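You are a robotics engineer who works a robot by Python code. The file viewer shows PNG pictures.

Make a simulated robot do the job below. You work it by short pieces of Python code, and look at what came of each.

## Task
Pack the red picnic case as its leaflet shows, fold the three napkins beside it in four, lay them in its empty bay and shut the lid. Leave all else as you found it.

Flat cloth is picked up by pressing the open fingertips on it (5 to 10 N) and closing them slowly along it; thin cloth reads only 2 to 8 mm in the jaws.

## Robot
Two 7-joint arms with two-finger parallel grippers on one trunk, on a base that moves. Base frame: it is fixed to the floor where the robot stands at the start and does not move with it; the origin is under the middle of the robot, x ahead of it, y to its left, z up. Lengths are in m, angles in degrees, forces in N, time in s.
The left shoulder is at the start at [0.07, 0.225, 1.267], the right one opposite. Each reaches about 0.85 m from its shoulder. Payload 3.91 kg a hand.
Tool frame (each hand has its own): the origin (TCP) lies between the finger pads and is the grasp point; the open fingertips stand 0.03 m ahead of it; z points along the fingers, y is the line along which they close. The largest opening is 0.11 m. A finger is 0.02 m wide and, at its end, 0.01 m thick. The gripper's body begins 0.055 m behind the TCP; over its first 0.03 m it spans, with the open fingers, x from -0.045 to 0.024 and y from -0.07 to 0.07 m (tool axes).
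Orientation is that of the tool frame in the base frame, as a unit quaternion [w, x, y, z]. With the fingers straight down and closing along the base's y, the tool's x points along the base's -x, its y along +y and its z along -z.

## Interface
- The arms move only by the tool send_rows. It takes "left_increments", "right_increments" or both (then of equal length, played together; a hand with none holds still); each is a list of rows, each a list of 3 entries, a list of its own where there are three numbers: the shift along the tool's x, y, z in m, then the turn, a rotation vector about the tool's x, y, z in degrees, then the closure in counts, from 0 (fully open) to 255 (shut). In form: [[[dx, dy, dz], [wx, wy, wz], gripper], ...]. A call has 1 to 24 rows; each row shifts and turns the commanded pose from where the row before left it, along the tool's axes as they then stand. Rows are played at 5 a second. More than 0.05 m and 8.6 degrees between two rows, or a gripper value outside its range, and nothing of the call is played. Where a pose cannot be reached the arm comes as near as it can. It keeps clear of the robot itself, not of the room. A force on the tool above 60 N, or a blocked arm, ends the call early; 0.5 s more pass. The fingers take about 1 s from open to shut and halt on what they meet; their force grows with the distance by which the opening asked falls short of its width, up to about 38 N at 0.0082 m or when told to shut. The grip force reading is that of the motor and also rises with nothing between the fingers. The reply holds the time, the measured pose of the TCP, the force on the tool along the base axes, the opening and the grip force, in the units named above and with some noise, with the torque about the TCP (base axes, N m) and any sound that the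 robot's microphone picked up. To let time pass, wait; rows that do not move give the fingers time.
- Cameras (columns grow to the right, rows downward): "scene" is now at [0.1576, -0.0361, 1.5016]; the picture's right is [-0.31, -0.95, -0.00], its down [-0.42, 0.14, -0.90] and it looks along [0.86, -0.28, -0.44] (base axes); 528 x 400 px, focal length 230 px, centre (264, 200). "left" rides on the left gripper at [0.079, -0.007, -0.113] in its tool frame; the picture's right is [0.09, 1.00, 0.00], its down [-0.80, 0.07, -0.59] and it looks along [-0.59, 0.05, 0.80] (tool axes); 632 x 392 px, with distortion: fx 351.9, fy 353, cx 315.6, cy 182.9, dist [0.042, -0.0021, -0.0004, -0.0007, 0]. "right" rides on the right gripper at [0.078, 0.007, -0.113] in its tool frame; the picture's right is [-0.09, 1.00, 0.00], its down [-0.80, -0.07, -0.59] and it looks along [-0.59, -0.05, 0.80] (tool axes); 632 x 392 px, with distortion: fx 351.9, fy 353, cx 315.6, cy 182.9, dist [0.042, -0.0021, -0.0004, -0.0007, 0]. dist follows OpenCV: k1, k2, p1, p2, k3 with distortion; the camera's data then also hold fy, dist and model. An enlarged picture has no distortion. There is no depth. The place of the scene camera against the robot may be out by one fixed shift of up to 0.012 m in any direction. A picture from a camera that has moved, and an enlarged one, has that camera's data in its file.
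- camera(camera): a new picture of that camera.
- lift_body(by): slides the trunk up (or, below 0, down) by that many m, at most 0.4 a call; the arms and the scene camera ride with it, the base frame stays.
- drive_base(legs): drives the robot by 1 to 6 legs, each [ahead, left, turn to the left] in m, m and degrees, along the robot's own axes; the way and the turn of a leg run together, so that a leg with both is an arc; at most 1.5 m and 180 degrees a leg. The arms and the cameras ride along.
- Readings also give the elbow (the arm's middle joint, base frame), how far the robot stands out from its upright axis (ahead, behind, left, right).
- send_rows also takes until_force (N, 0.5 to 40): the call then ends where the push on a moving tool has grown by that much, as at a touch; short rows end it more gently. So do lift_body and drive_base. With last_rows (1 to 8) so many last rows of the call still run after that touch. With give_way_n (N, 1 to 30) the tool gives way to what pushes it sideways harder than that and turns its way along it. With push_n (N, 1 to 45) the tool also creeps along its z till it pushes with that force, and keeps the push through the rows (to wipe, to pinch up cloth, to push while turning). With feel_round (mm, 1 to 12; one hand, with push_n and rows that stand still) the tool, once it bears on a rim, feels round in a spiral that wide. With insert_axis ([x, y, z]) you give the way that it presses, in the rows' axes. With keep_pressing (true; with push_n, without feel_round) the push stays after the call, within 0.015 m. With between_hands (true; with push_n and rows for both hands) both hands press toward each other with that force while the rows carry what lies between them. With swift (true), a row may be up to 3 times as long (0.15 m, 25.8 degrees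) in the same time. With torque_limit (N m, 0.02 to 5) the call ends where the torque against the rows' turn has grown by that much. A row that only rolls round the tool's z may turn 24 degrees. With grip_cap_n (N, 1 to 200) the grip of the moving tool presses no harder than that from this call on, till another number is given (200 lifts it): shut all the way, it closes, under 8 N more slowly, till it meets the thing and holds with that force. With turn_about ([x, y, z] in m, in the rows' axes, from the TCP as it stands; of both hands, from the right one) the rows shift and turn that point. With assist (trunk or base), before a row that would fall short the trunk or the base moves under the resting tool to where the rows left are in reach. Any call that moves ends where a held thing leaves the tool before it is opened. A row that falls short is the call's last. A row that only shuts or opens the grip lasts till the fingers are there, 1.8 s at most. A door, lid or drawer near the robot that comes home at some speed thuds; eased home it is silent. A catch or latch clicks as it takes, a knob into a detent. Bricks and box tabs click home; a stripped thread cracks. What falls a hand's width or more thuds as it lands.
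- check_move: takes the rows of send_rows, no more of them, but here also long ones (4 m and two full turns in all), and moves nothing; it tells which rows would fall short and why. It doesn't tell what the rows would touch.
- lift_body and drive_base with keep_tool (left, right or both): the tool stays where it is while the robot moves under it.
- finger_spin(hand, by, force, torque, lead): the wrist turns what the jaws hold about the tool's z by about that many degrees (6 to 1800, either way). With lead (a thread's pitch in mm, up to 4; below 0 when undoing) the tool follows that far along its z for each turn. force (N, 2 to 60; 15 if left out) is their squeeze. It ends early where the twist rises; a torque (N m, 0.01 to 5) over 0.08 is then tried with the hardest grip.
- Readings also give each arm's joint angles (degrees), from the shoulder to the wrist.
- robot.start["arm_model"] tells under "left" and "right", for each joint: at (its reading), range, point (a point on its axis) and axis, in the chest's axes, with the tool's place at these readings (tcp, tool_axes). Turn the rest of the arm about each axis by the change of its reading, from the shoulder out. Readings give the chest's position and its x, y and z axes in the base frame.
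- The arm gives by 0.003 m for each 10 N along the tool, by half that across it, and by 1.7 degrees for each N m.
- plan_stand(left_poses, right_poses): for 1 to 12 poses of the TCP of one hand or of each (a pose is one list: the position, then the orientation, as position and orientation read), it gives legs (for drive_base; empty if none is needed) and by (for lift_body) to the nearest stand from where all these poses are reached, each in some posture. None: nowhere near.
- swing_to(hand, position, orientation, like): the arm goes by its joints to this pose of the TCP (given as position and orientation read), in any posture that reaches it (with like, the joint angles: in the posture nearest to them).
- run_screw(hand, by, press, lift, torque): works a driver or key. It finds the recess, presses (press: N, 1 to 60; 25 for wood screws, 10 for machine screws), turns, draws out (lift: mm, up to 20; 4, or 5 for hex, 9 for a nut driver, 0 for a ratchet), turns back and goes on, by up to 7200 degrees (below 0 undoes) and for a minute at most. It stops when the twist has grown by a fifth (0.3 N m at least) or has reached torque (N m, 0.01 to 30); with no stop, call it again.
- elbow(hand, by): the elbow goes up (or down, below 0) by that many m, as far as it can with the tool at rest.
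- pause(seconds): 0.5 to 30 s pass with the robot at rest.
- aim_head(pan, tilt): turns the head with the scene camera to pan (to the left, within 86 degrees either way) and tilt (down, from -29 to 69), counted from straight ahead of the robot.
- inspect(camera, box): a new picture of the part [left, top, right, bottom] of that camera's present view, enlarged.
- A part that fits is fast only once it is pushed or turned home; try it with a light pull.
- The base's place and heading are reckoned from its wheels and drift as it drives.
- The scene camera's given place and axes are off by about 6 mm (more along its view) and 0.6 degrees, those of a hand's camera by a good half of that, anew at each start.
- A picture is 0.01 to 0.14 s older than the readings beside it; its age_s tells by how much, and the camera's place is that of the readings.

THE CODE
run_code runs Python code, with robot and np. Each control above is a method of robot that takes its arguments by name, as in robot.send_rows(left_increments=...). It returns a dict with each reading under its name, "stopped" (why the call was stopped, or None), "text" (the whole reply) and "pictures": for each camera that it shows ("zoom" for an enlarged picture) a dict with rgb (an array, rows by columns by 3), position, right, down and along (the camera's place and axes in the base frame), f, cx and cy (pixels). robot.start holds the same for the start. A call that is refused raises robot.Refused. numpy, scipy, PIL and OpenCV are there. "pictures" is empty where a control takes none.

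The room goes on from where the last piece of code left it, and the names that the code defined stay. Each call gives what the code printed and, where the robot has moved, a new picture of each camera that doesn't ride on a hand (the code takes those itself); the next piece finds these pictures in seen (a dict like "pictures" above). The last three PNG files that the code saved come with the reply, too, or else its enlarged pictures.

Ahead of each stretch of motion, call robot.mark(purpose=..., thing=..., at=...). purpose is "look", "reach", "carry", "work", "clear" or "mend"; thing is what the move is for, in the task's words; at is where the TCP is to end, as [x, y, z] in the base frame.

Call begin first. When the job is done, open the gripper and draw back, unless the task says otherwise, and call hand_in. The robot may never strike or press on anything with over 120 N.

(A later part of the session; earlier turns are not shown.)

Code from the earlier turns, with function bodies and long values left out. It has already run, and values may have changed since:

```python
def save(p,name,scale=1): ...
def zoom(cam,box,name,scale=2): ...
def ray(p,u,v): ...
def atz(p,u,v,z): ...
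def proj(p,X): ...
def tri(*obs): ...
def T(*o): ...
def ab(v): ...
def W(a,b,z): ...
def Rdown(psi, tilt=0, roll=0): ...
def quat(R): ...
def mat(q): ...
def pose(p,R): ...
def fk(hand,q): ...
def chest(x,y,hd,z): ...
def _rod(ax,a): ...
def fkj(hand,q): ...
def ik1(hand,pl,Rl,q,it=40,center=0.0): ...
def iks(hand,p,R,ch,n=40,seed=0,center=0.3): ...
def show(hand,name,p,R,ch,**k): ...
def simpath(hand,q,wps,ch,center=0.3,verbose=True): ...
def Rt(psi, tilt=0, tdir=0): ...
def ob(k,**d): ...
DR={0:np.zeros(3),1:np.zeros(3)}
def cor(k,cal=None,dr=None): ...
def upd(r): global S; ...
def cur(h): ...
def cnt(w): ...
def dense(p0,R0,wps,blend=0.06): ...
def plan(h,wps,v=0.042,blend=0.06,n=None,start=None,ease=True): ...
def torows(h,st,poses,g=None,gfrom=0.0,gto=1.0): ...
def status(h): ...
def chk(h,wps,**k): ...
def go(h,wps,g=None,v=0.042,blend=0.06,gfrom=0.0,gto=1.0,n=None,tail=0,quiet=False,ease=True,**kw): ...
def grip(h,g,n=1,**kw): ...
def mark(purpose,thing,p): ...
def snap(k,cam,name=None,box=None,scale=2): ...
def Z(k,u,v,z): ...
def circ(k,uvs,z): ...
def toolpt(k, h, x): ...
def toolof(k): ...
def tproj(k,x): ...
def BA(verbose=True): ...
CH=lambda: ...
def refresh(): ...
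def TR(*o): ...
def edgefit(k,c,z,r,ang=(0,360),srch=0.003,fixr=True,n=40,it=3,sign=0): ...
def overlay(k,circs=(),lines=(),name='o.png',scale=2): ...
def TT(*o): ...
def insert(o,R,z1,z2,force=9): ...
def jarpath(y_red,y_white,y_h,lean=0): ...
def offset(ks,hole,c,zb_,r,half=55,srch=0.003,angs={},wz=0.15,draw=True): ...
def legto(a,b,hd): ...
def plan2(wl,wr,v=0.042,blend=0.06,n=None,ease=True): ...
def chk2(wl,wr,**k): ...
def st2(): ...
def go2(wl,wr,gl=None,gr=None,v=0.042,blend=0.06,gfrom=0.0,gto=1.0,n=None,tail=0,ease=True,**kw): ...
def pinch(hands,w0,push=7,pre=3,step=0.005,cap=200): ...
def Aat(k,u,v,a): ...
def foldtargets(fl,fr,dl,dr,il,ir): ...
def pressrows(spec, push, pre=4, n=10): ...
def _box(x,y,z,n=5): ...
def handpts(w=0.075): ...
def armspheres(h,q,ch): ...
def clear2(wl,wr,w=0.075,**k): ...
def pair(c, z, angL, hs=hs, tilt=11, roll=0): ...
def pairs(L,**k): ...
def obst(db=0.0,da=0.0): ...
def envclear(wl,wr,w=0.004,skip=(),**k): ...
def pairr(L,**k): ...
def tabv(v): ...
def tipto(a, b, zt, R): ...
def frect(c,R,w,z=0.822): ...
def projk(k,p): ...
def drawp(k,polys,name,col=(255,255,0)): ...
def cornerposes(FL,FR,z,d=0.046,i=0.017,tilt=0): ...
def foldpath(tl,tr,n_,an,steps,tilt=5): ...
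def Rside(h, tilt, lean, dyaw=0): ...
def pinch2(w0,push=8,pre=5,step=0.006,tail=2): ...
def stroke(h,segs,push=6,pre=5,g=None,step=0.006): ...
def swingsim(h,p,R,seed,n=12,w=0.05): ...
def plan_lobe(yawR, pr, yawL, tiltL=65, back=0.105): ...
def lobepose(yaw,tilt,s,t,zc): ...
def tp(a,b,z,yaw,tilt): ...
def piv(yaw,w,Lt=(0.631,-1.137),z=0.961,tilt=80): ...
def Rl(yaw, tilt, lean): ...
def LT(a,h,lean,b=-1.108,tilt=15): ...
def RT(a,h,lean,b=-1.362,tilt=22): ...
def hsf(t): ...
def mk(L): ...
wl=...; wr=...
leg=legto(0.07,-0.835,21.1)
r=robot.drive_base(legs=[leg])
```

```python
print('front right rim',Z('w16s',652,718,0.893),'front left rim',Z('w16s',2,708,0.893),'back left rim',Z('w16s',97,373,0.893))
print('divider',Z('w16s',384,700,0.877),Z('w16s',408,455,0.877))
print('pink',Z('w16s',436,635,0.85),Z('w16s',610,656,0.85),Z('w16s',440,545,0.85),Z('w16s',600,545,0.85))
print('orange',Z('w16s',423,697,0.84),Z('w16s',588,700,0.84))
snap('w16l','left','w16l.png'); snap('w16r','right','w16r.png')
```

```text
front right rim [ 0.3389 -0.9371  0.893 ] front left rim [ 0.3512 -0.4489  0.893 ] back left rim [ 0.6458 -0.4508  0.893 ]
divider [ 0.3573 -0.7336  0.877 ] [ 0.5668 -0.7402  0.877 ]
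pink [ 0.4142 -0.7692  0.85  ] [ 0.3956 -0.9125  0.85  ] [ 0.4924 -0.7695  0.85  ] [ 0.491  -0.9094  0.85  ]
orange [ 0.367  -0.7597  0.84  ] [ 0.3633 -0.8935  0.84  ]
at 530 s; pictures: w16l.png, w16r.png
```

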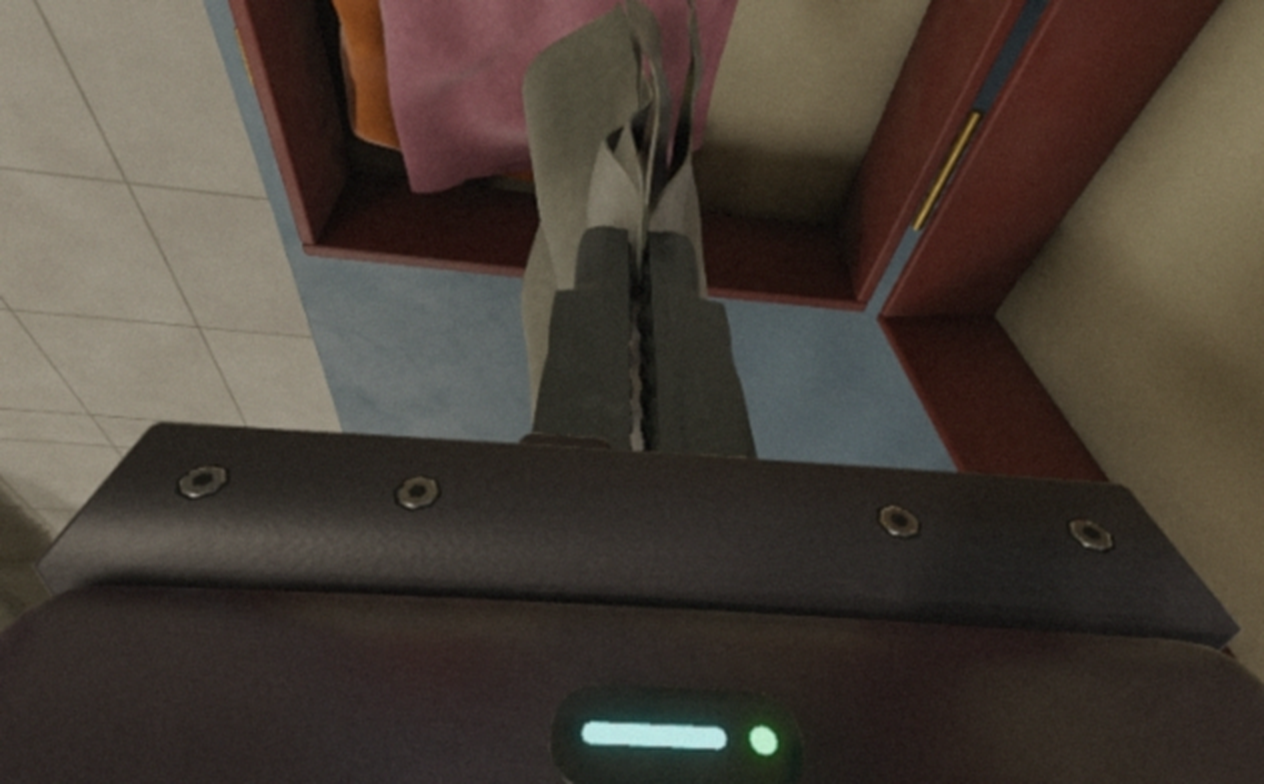

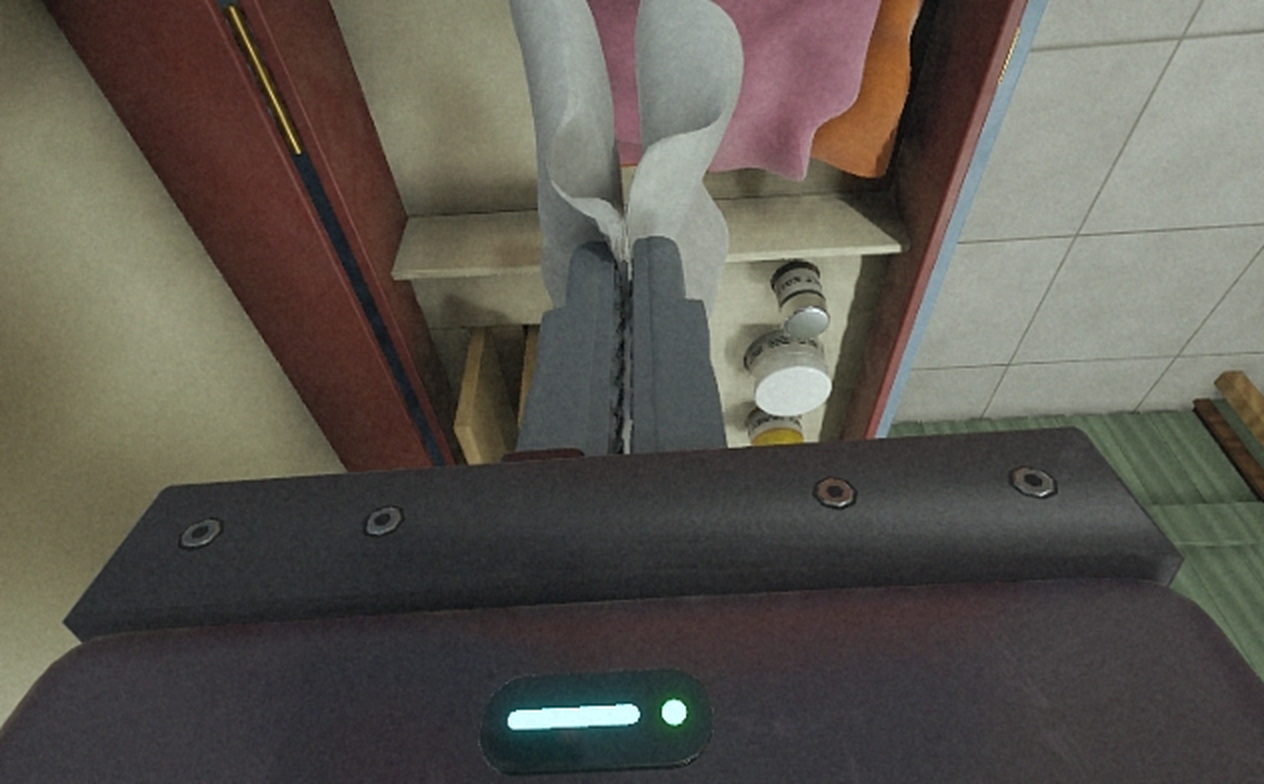

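```python
print(TR(('w16s',610,656),('w16l',413,190)),TR(('w16s',436,635),('w16r',803,180)))
BB=-0.834
wl,wr=pairr([(0.52,BB,1.05,-20),(0.545,BB,1.005,-44)],tilt=10,hs=0.0505)
ok=chk2(wl,wr); cc=clear2(wl,wr,w=0.004); ce=envclear(wl,wr); print(ok,cc,ce)
if ok and cc>0.015 and ce>0.02:
    mark('carry','white napkin',wl[-1][0])
    r=go2(wl,wr,gl=255,gr=255,n=10)
    snap('w17s','scene','w17s.png',box=[215,195,315,283])
    snap('w17l','left','w17l.png'); snap('w17r','right','w17r.png')
```

```text
(array([ 0.3916, -0.911 ,  0.8656]), [0.0001, 0.0001]) (array([ 0.4112, -0.77  ,  0.8621]), [0.0004, 0.0004])
check: 8 every row is in reach
clearance hand-hand, arm-arm, hand-arm: [0.0314 0.0322 0.0588] at [0 2 2] of 8 {'left': [70, 34, -119, 106, -6, -56, 30], 'right': [71, 34, -121, 106, -6, -55, 31]}
near: {}
True 0.03140522873202608 0.0879
l t 532.6 pos [ 0.5444 -0.7862  1.0053] F [2.5, -1.6, 3.0] w 0.0028 gf 38.7 q [72, 33, -122, 107, -6, -56, 33]
r t 532.6 pos [ 0.5448 -0.8845  1.0051] F [-0.7, 3.2, -0.2] w 0.0024 gf 37.5 q [74, 32, -124, 106, -7, -55, 36]
at 533 s; pictures: scene, w17s.png, w17l.png, w17r.png
```

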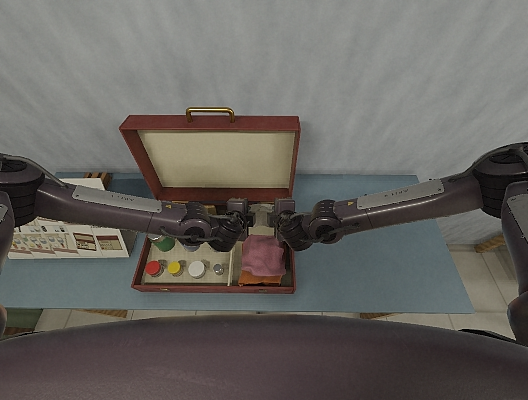

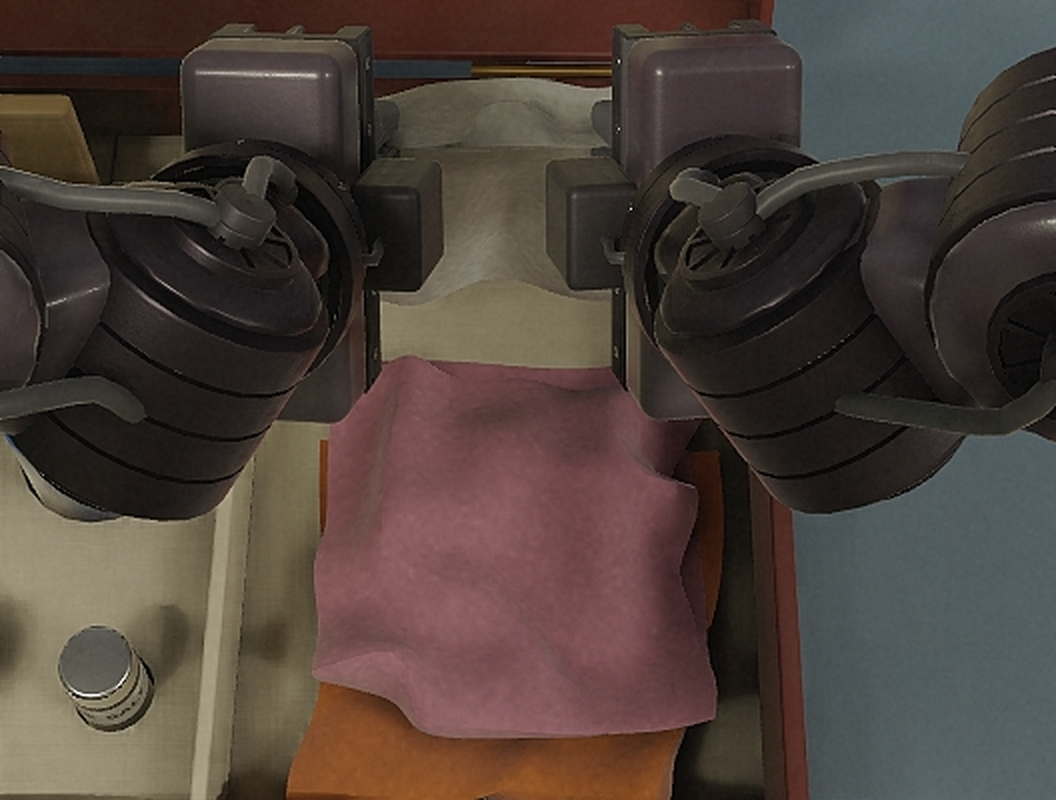

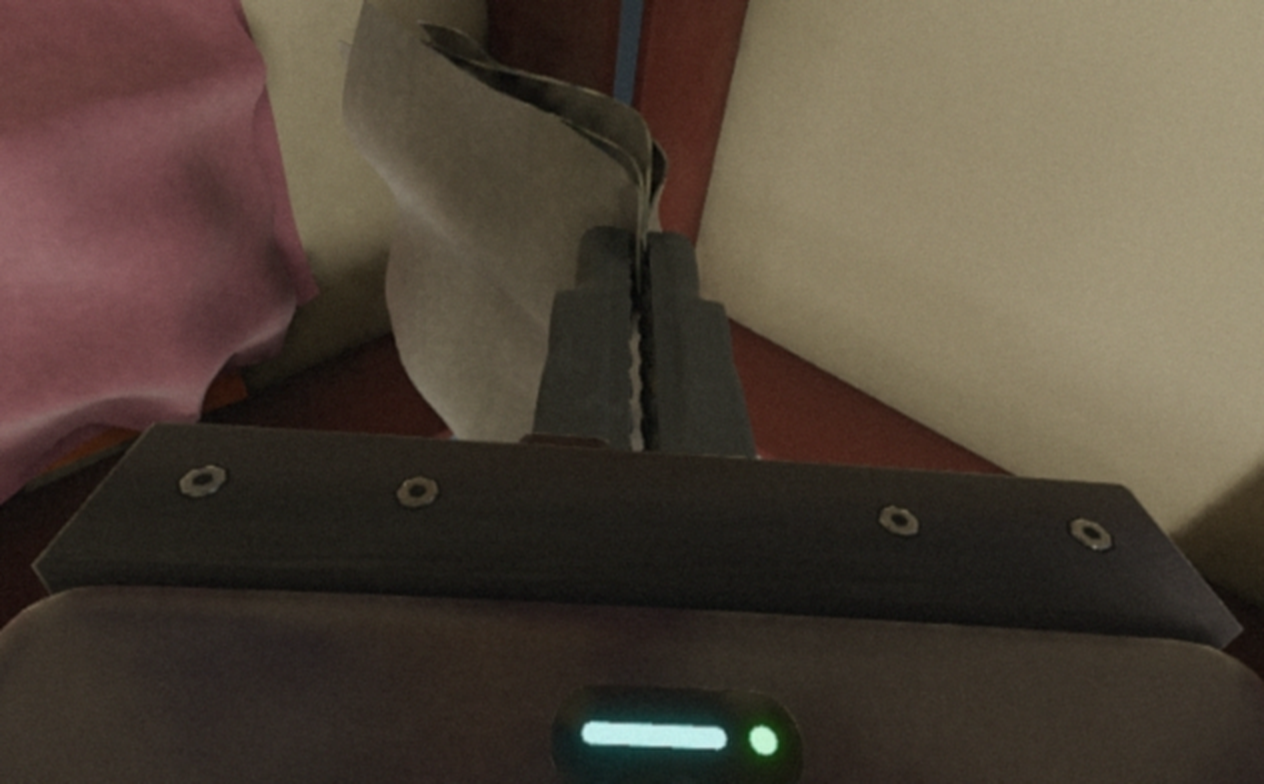

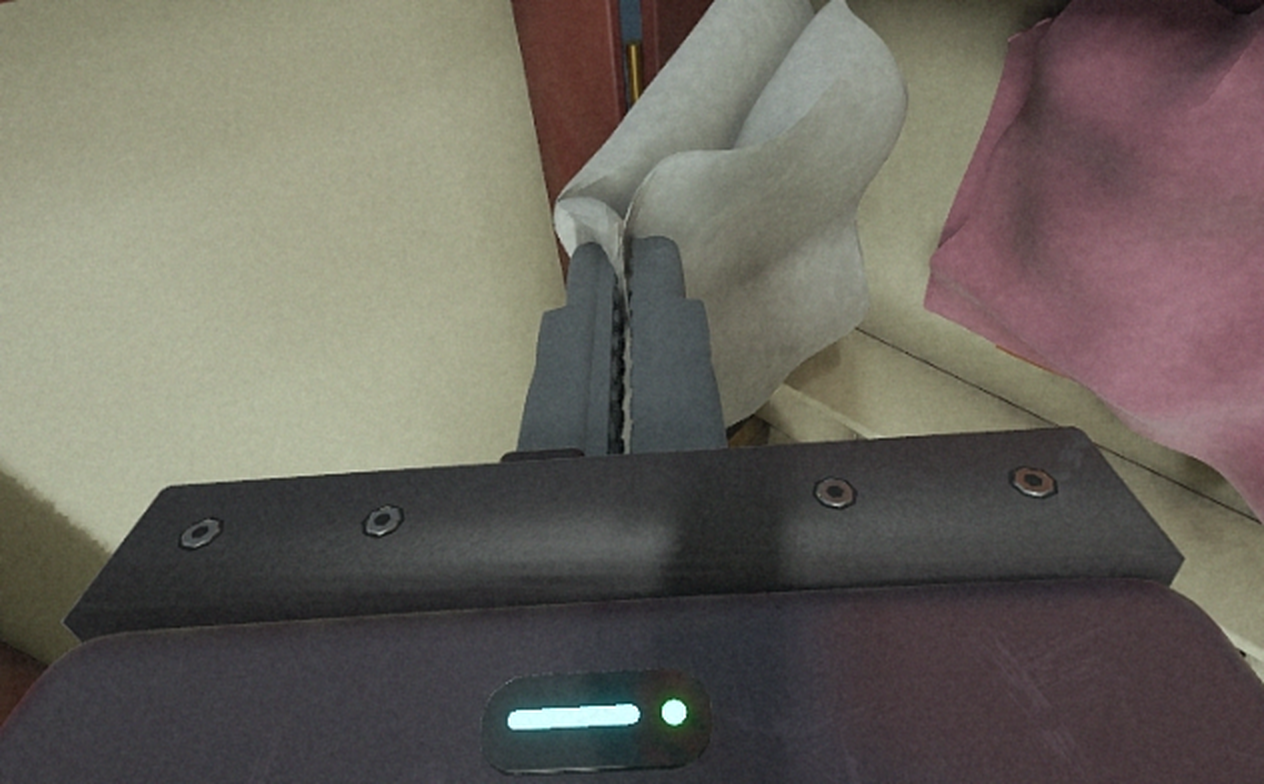

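```python
print('white near-left lobe',TR(('w17l',345,105),('w17r',862,320)), TR(('w17s',405,305),('w17r',862,320)))
print('white near-right lobe',TR(('w17l',390,290),('w17r',905,100)), TR(('w17s',600,300),('w17l',392,320)))
print('pink far-left',TR(('w17s',410,357),('w17r',930,265)),'pink far-right',TR(('w17s',612,372),('w17l',315,292)))
for h in ['left','right']:
    p,R=cur(h); print(h, ab(p+0.03*R[:,2]))
```

```text
white near-left lobe (array([ 0.5518, -0.7956,  0.8773]), [0.001, 0.001]) (array([ 0.5485, -0.7996,  0.8805]), [0.0028, 0.0028])
white near-right lobe (array([ 0.5579, -0.876 ,  0.8662]), [0.0004, 0.0004]) (array([ 0.5479, -0.8752,  0.8812]), [0.0014, 0.0014])
pink far-left (array([ 0.5449, -0.7994,  0.8371]), [0.0021, 0.0021]) pink far-right (array([ 0.535 , -0.881 ,  0.8439]), [0.0025, 0.0025])
left [ 0.5648 -0.7915  0.984 ]
right [ 0.5651 -0.879   0.9837]
at 533 s; pictures: none, as the robot has not moved
```

```python
wl,wr=pairr([(0.568,BB,0.974,-46),(0.553,BB,0.947,-46),(0.51,BB,0.933,-44),(0.465,BB,0.921,-38),(0.428,BB,0.907,-31)],tilt=10,hs=0.050)
ok=chk2(wl,wr); cc=clear2(wl,wr,w=0.004); ce=envclear(wl,wr); print(ok,cc,ce)
if ok and cc>0.015 and ce>0.008:
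    mark('carry','white napkin',wl[-1][0])
    r=go2(wl,wr,gl=255,gr=255,n=17,blend=0.02)
    snap('w18s','scene','w18s.png',box=[215,195,315,283])
    snap('w18l','left','w18l.png'); snap('w18r','right','w18r.png')
```

```text
check: 7 every row is in reach
clearance hand-hand, arm-arm, hand-arm: [0.0313 0.048  0.0652] at [0 0 0] of 7 {'left': [55, 32, -121, 103, -1, -55, 28], 'right': [57, 32, -123, 103, -1, -55, 30]}
near: {('left', 'front wall'): (0.0234, 6), ('right', 'front wall'): (0.0234, 6)}
True 0.03129096993466782 0.0234
l t 537.1 pos [ 0.4288 -0.7839  0.9074] F [4.7, -3.8, 1.3] w 0.0028 gf 37.9 q [57, 31, -125, 104, -1, -56, 30]
r t 537.1 pos [ 0.4283 -0.8829  0.9065] F [-0.8, 5.4, 0.1] w 0.0024 gf 38.2 q [57, 31, -124, 103, 0, -56, 30]
at 537 s; pictures: scene, w18s.png, w18l.png, w18r.png
```

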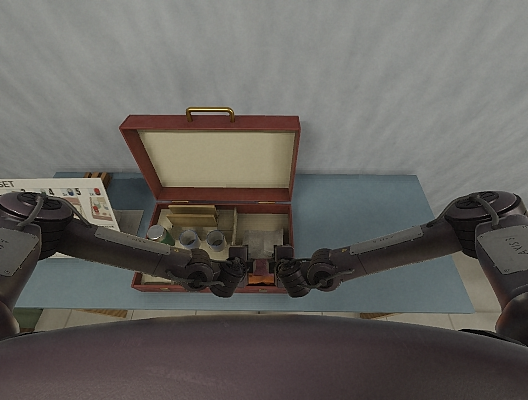

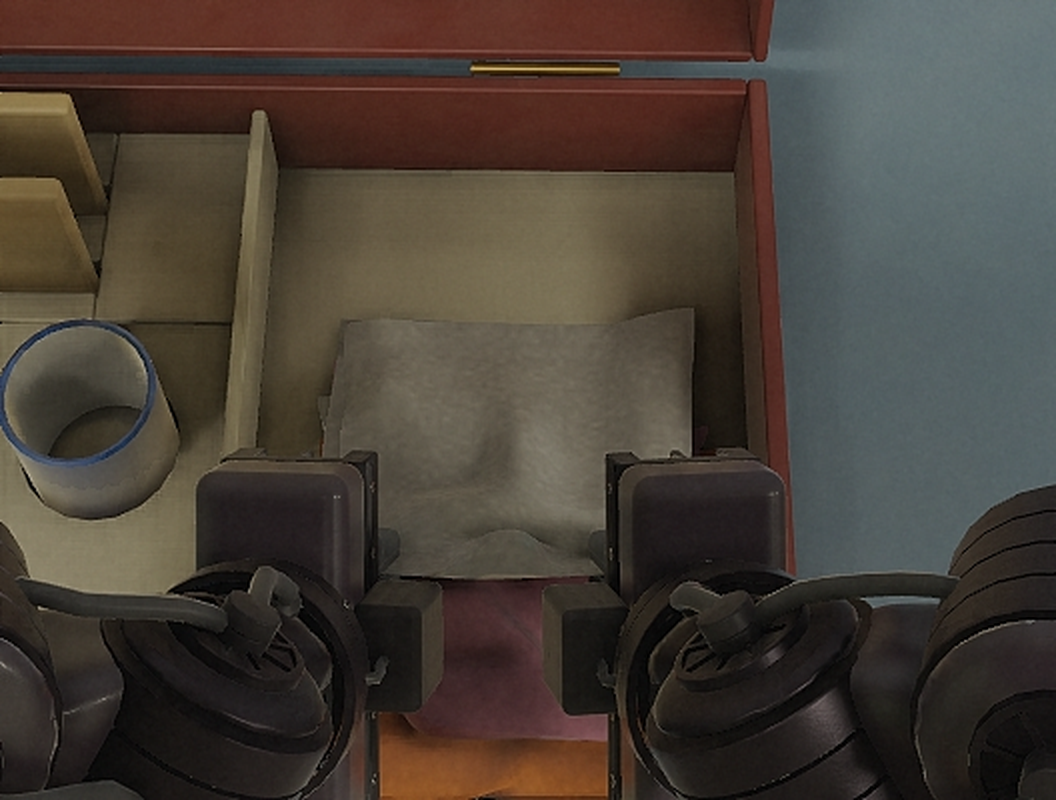

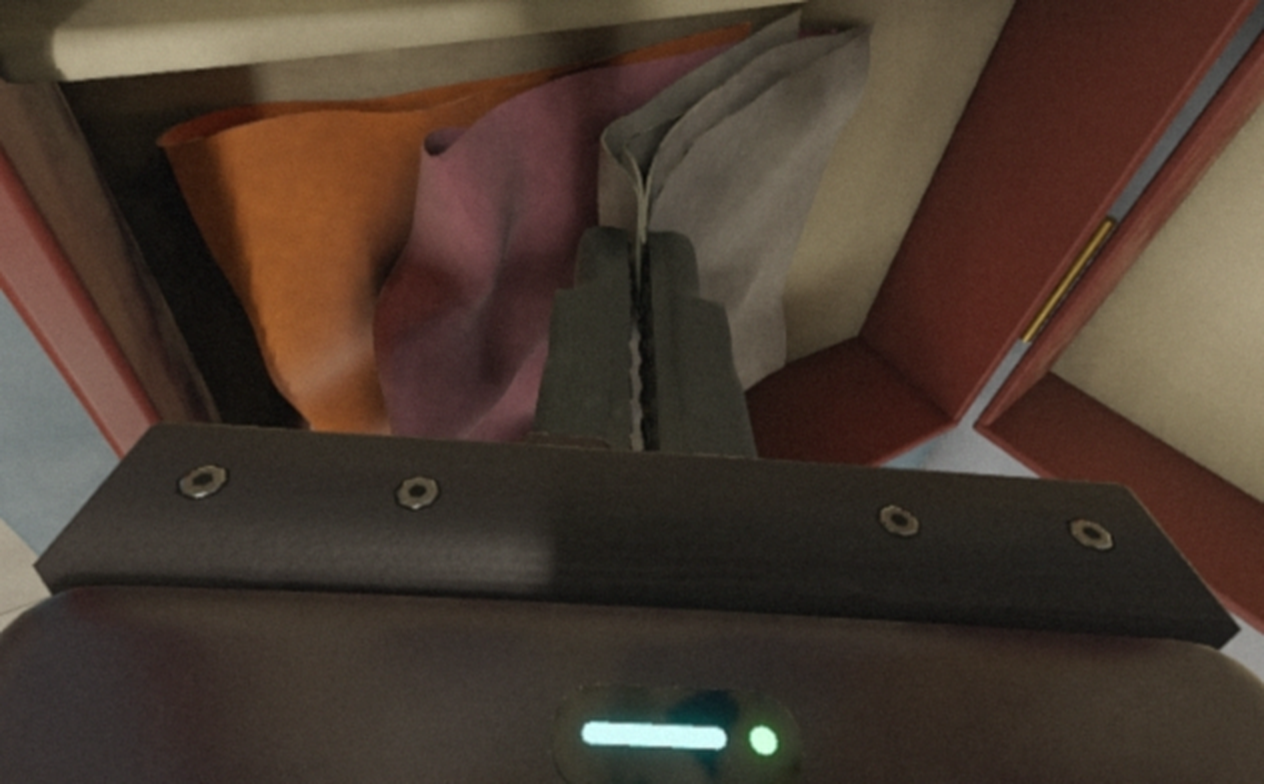

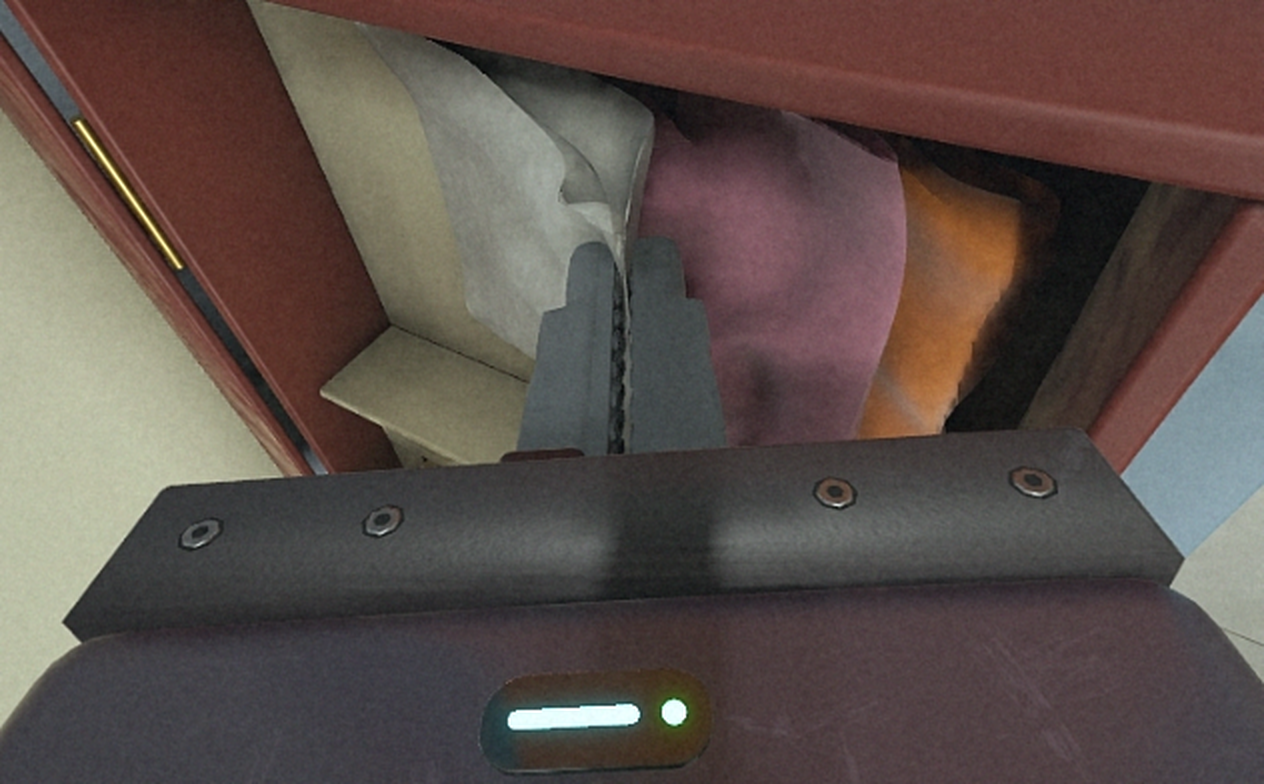

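```python
wl0,wr0=pairr([(0.424,BB,0.906,-31)],tilt=10,hs=0.049)
wl,wr=pairr([(0.40,BB,0.915,-29),(0.385,BB,0.945,-25)],tilt=10,hs=0.050)
wl.append((W(0.40,-0.70,1.06),Rl(-90,18,-20))); wr.append((W(0.39,-1.02,1.04),Rl(80,12,-15)))
ok=chk2(wl0+wl,wr0+wr); cc=clear2(wl0+wl,wr0+wr,w=0.03); ce=envclear(wl0+wl,wr0+wr,w=0.03); print(ok,cc,ce)
if ok and cc>0.015 and ce>0.008:
    mark('clear','white napkin',wl[-1][0])
    r=go2(wl0,wr0,gl=cnt(0.028),gr=cnt(0.028),n=3,gto=0.5)
    r=go2(wl,wr,n=12,blend=0.02)
    snap('w19s','scene','w19s.png',box=[215,195,315,295])
    snap('w19l','left','w19l.png'); snap('w19r','right','w19r.png')
```

```text
check: 7 every row is in reach
clearance hand-hand, arm-arm, hand-arm: [0.031  0.0484 0.0648] at [0 0 0] of 7 {'left': [62, 68, -100, 135, -38, -37, 40], 'right': [59, 74, -99, 133, -41, -36, 47]}
near: {('right', 'front wall'): (0.0247, 1)}
True 0.031048926508689248 0.0247
l t 538.0 pos [ 0.4237 -0.7835  0.9051] F [4.0, 2.1, 1.8] w 0.0278 gf 0.0 q [57, 31, -124, 104, -2, -56, 31]
r t 538.0 pos [ 0.4248 -0.8853  0.9056] F [-0.2, -0.4, 1.0] w 0.0284 gf 0.1 q [56, 31, -124, 104, -1, -56, 30]
l t 540.9 pos [ 0.3996 -0.6985  1.0598] F [1.3, -0.3, 1.4] w 0.0278 gf 0.1 q [69, 69, -109, 136, -34, -36, 40]
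r t 540.9 pos [ 0.3902 -1.02    1.0406] F [0.7, -0.2, 0.3] w 0.0284 gf 0.0 q [63, 73, -103, 134, -40, -36, 48]
at 541 s; pictures: scene, w19s.png, w19l.png, w19r.png
```

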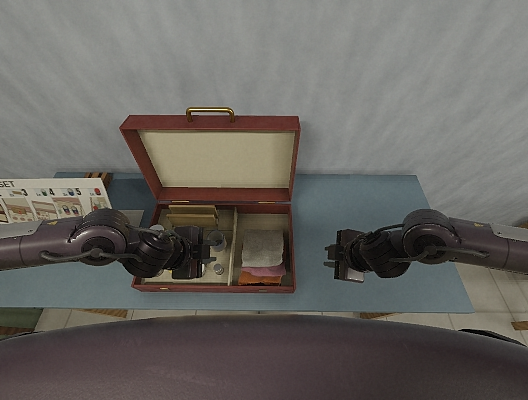

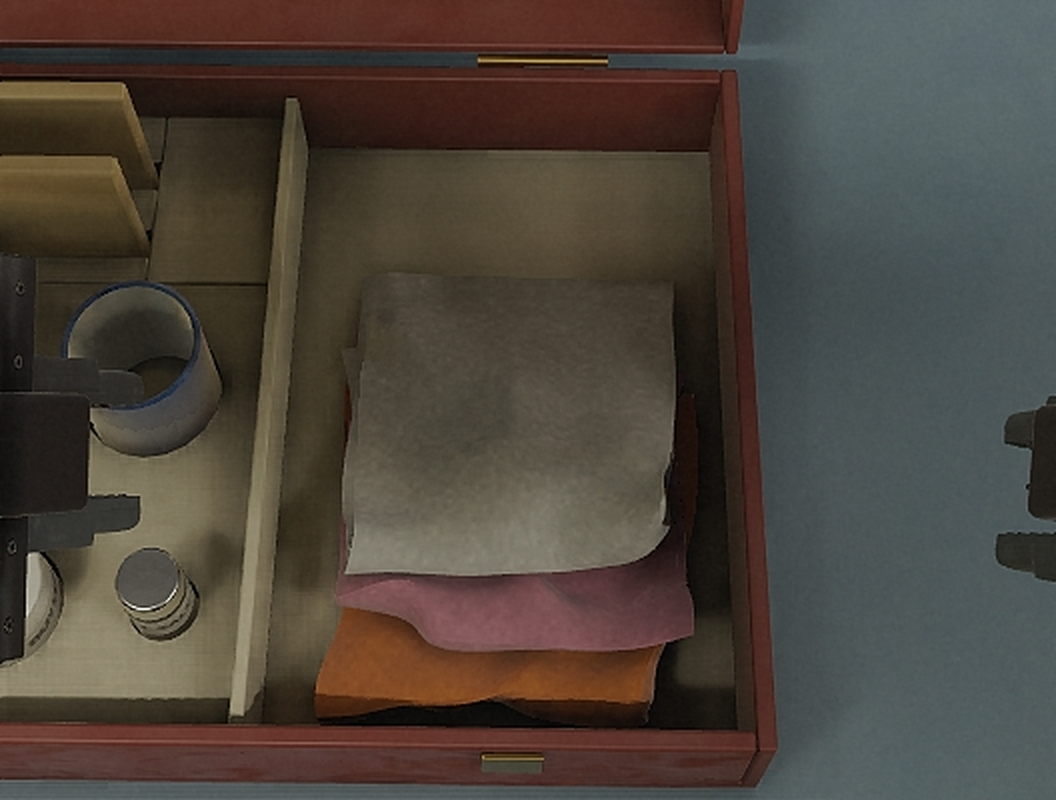

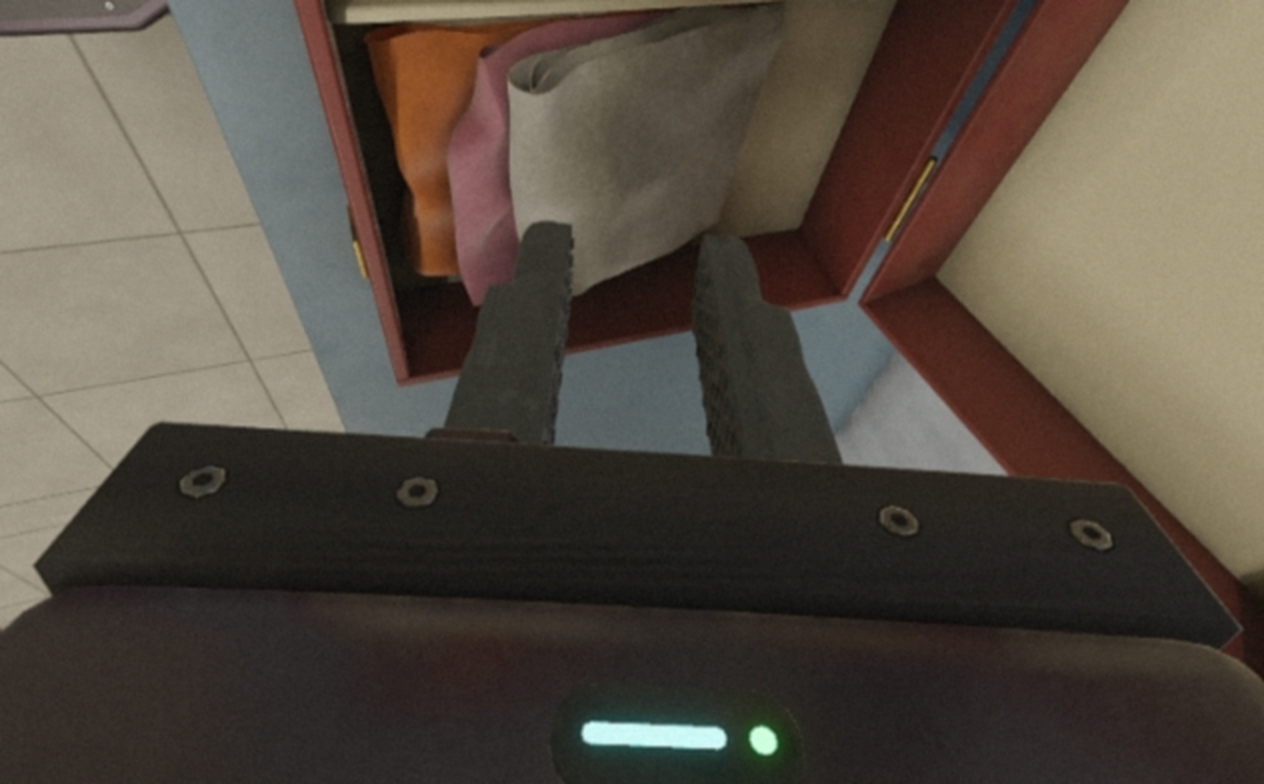

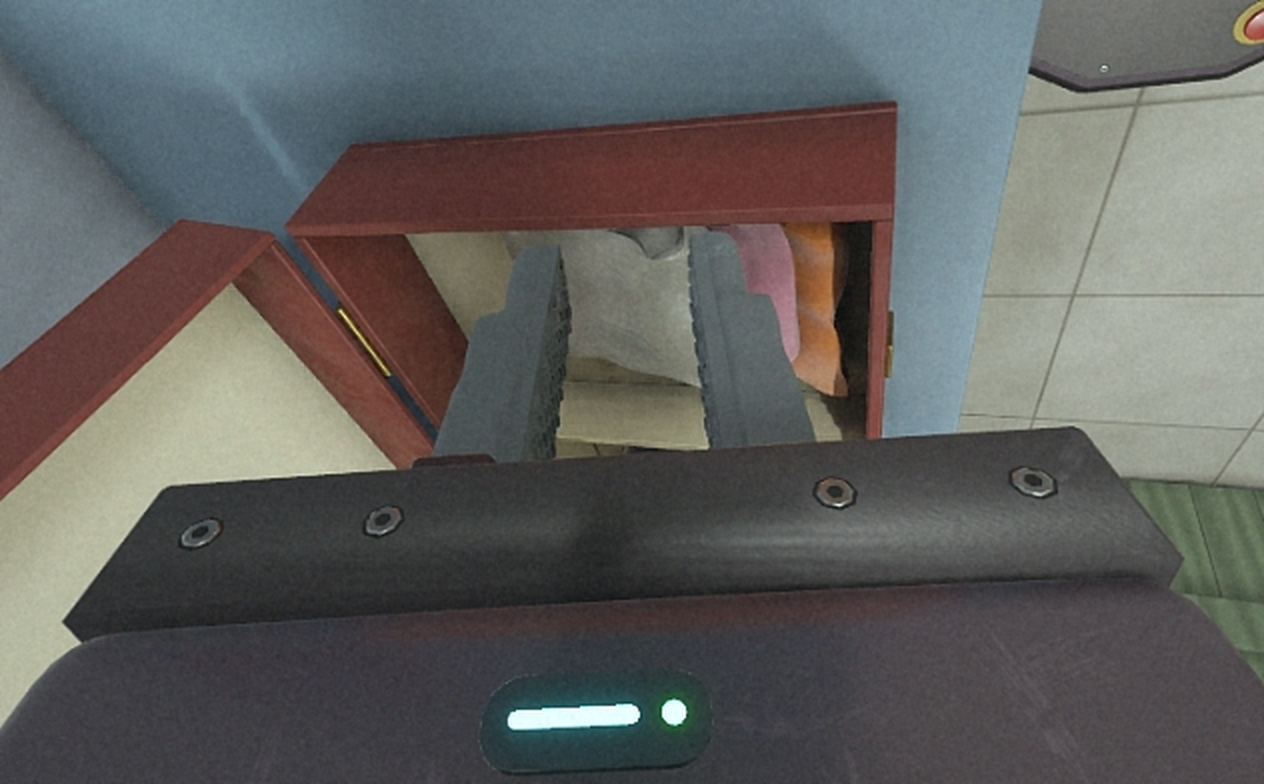

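```python
print('white near-left',TR(('w19s',347,572),('w19l',510,80)),'far-left',TR(('w19s',372,277),('w19l',781,12)),'far-right',Z('w19s',674,283,0.84),'near-right',Z('w19s',668,535,0.88), 'under-left',Z('w19s',342,348,0.84))
print('hinge R barrel ends',TR(('w19s',607,61),('w19l',888,239)),TR(('w19s',478,61),('w19l',933,159)),TR(('w19s',607,61),('w19r',340,311)),TR(('w19s',478,61),('w19r',388,374)))
print('back right rim',TR(('w19s',735,72),('w19l',847,296),('w19r',287,229)),'front right rim',TR(('w19s',777,750),('w19l',398,383),('w19r',893,218)))
snap('hz','scene','hz.png',box=[170,92,250,140])
snap('cz','scene','cz.png',box=[110,95,320,305])
snap('lz','left','lz.png',box=[220,0,420,124])
```

```text
white near-left (array([ 0.4165, -0.7716,  0.8642]), [0.0004, 0.0004]) far-left (array([ 0.5654, -0.7744,  0.8267]), [0.0001, 0.0001]) far-right [ 0.5547 -0.9149  0.84  ] near-right [ 0.4252 -0.9025  0.88  ] under-left [ 0.5244 -0.7631  0.84  ]
hinge R barrel ends (array([ 0.6419, -0.885 ,  0.8943]), [0.0001, 0.0001]) (array([ 0.6429, -0.8255,  0.8936]), [0.0, 0.0]) (array([ 0.6421, -0.8852,  0.8948]), [0.0006, 0.0006]) (array([ 0.6444, -0.8259,  0.8933]), [0.0012, 0.0012])
back right rim (array([ 0.6386, -0.9432,  0.8907]), [0.0014, 0.001, 0.0014]) front right rim (array([ 0.3402, -0.9354,  0.8933]), [0.0027, 0.0017, 0.0021])
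at 541 s; pictures: hz.png, cz.png, lz.png
```

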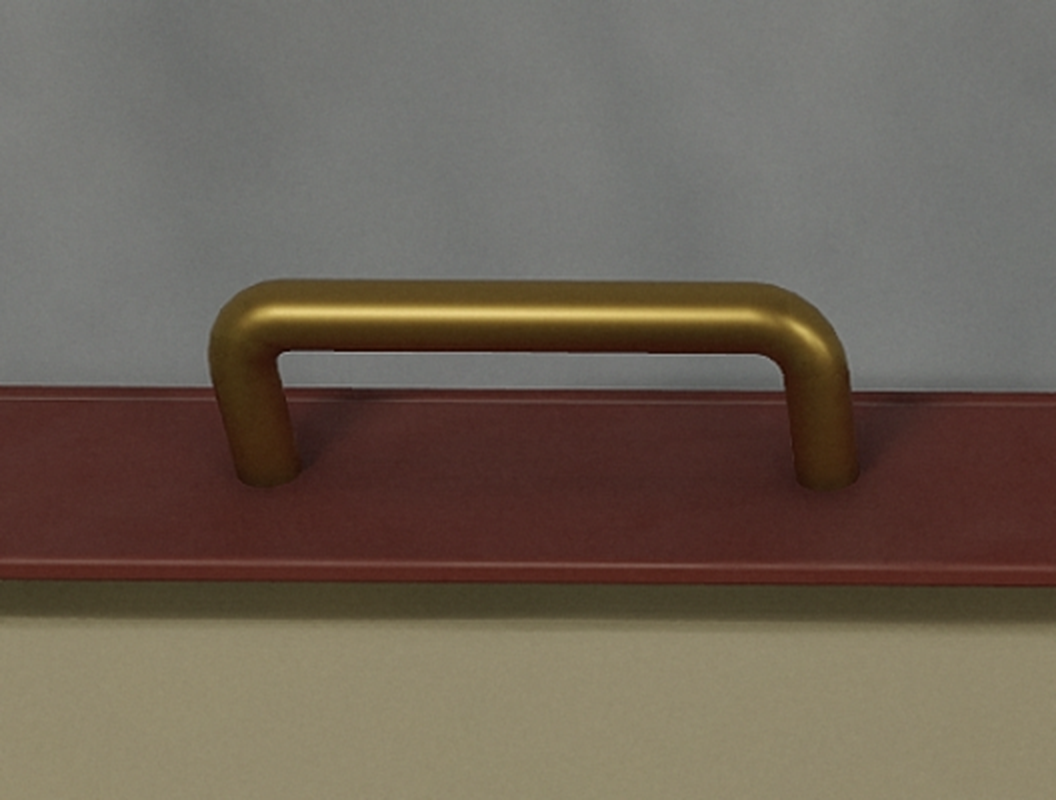

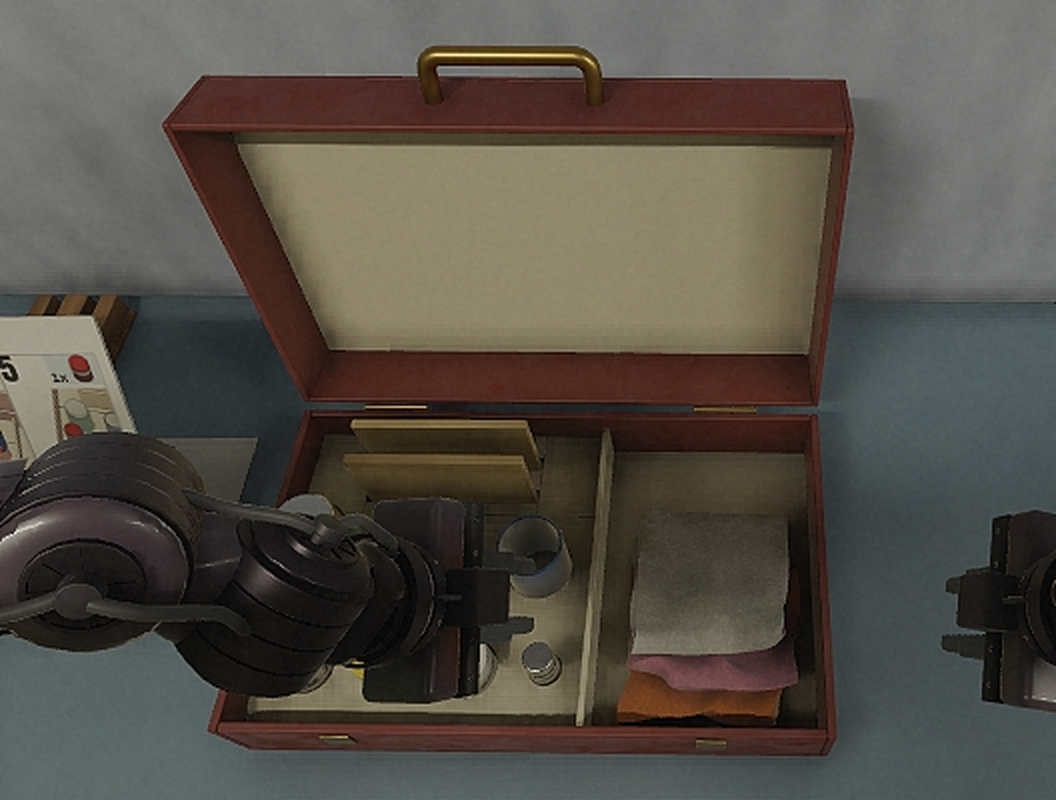

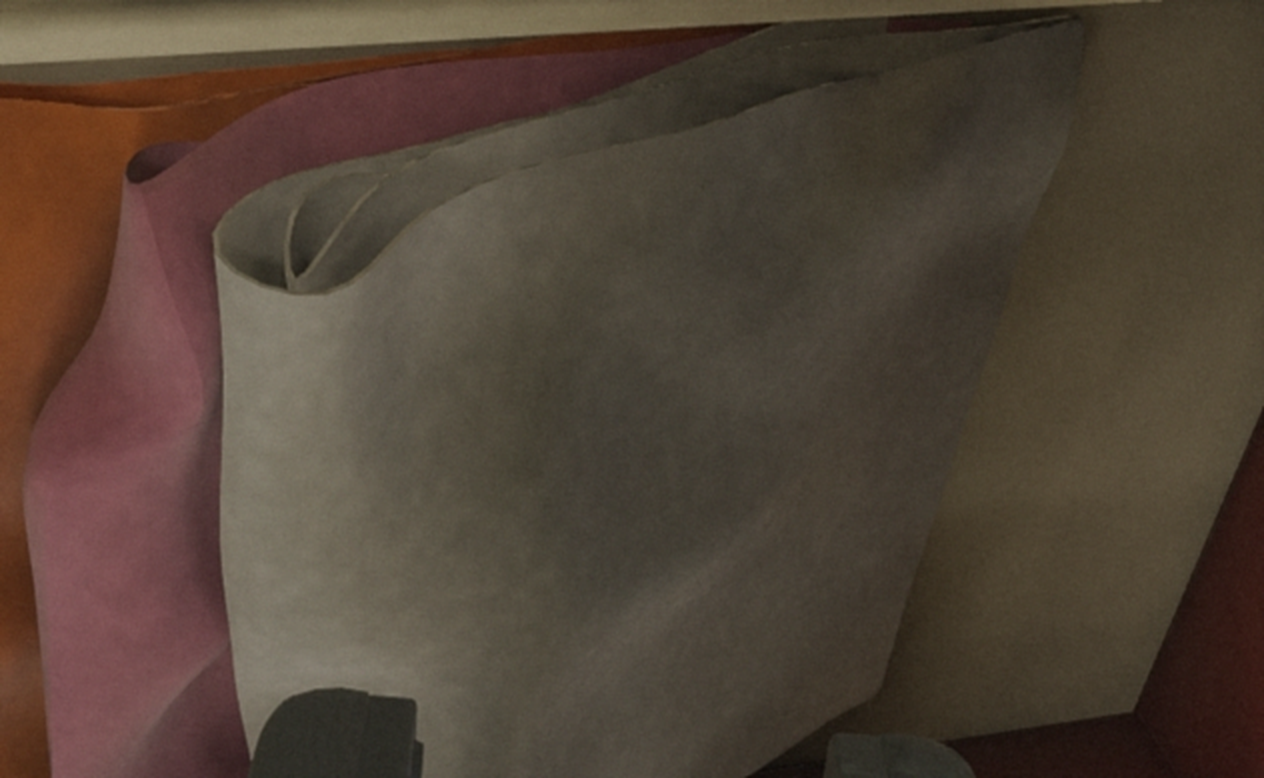

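```python
def Bat(k,u,v,b):
    p0=Z(k,u,v,0.80); p1=Z(k,u,v,0.90); t=(b-p0[1])/(p1[1]-p0[1]); return p0+t*(p1-p0)
print('lower end',TR(('lz',887,25),('w19s',342,348)))
print('upper end',TR(('lz',1080,20),('w19s',372,277)))
for n,(u,v) in {'front':(215,240),'front-low':(270,185),'top':(310,293),'inner crest':(295,280),'rear':(400,240),'rear2':(480,185),'mid':(640,140),'low':(420,148),'low2':(600,100)}.items():
    print(n,[np.round(Bat('lz',u,v,b),4).tolist() for b in (-0.768,-0.775)])
snap('rz','right','rz.png',box=[240,95,400,195])
snap('sz','scene','sz.png',box=[236,222,292,286])
```

```text
lower end (array([ 0.525 , -0.7629,  0.8377]), [0.0003, 0.0003])
upper end (array([ 0.5681, -0.7739,  0.8218]), [0.0004, 0.0004])
front [[0.4153, -0.768, 0.8673], [0.4175, -0.775, 0.8568]]
front-low [[0.4255, -0.768, 0.8561], [0.428, -0.775, 0.8451]]
top [[0.4248, -0.768, 0.8808], [0.4273, -0.775, 0.8708]]
inner crest [[0.4236, -0.768, 0.8777], [0.426, -0.775, 0.8676]]
rear [[0.4396, -0.768, 0.8713], [0.4427, -0.775, 0.861]]
rear2 [[0.4541, -0.768, 0.8606], [0.4578, -0.775, 0.8498]]
mid [[0.4803, -0.768, 0.8534], [0.485, -0.775, 0.8423]]
low [[0.4483, -0.768, 0.8505], [0.4517, -0.775, 0.8394]]
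low2 [[0.4778, -0.768, 0.8426], [0.4824, -0.775, 0.8311]]
at 541 s; pictures: rz.png, sz.png
```

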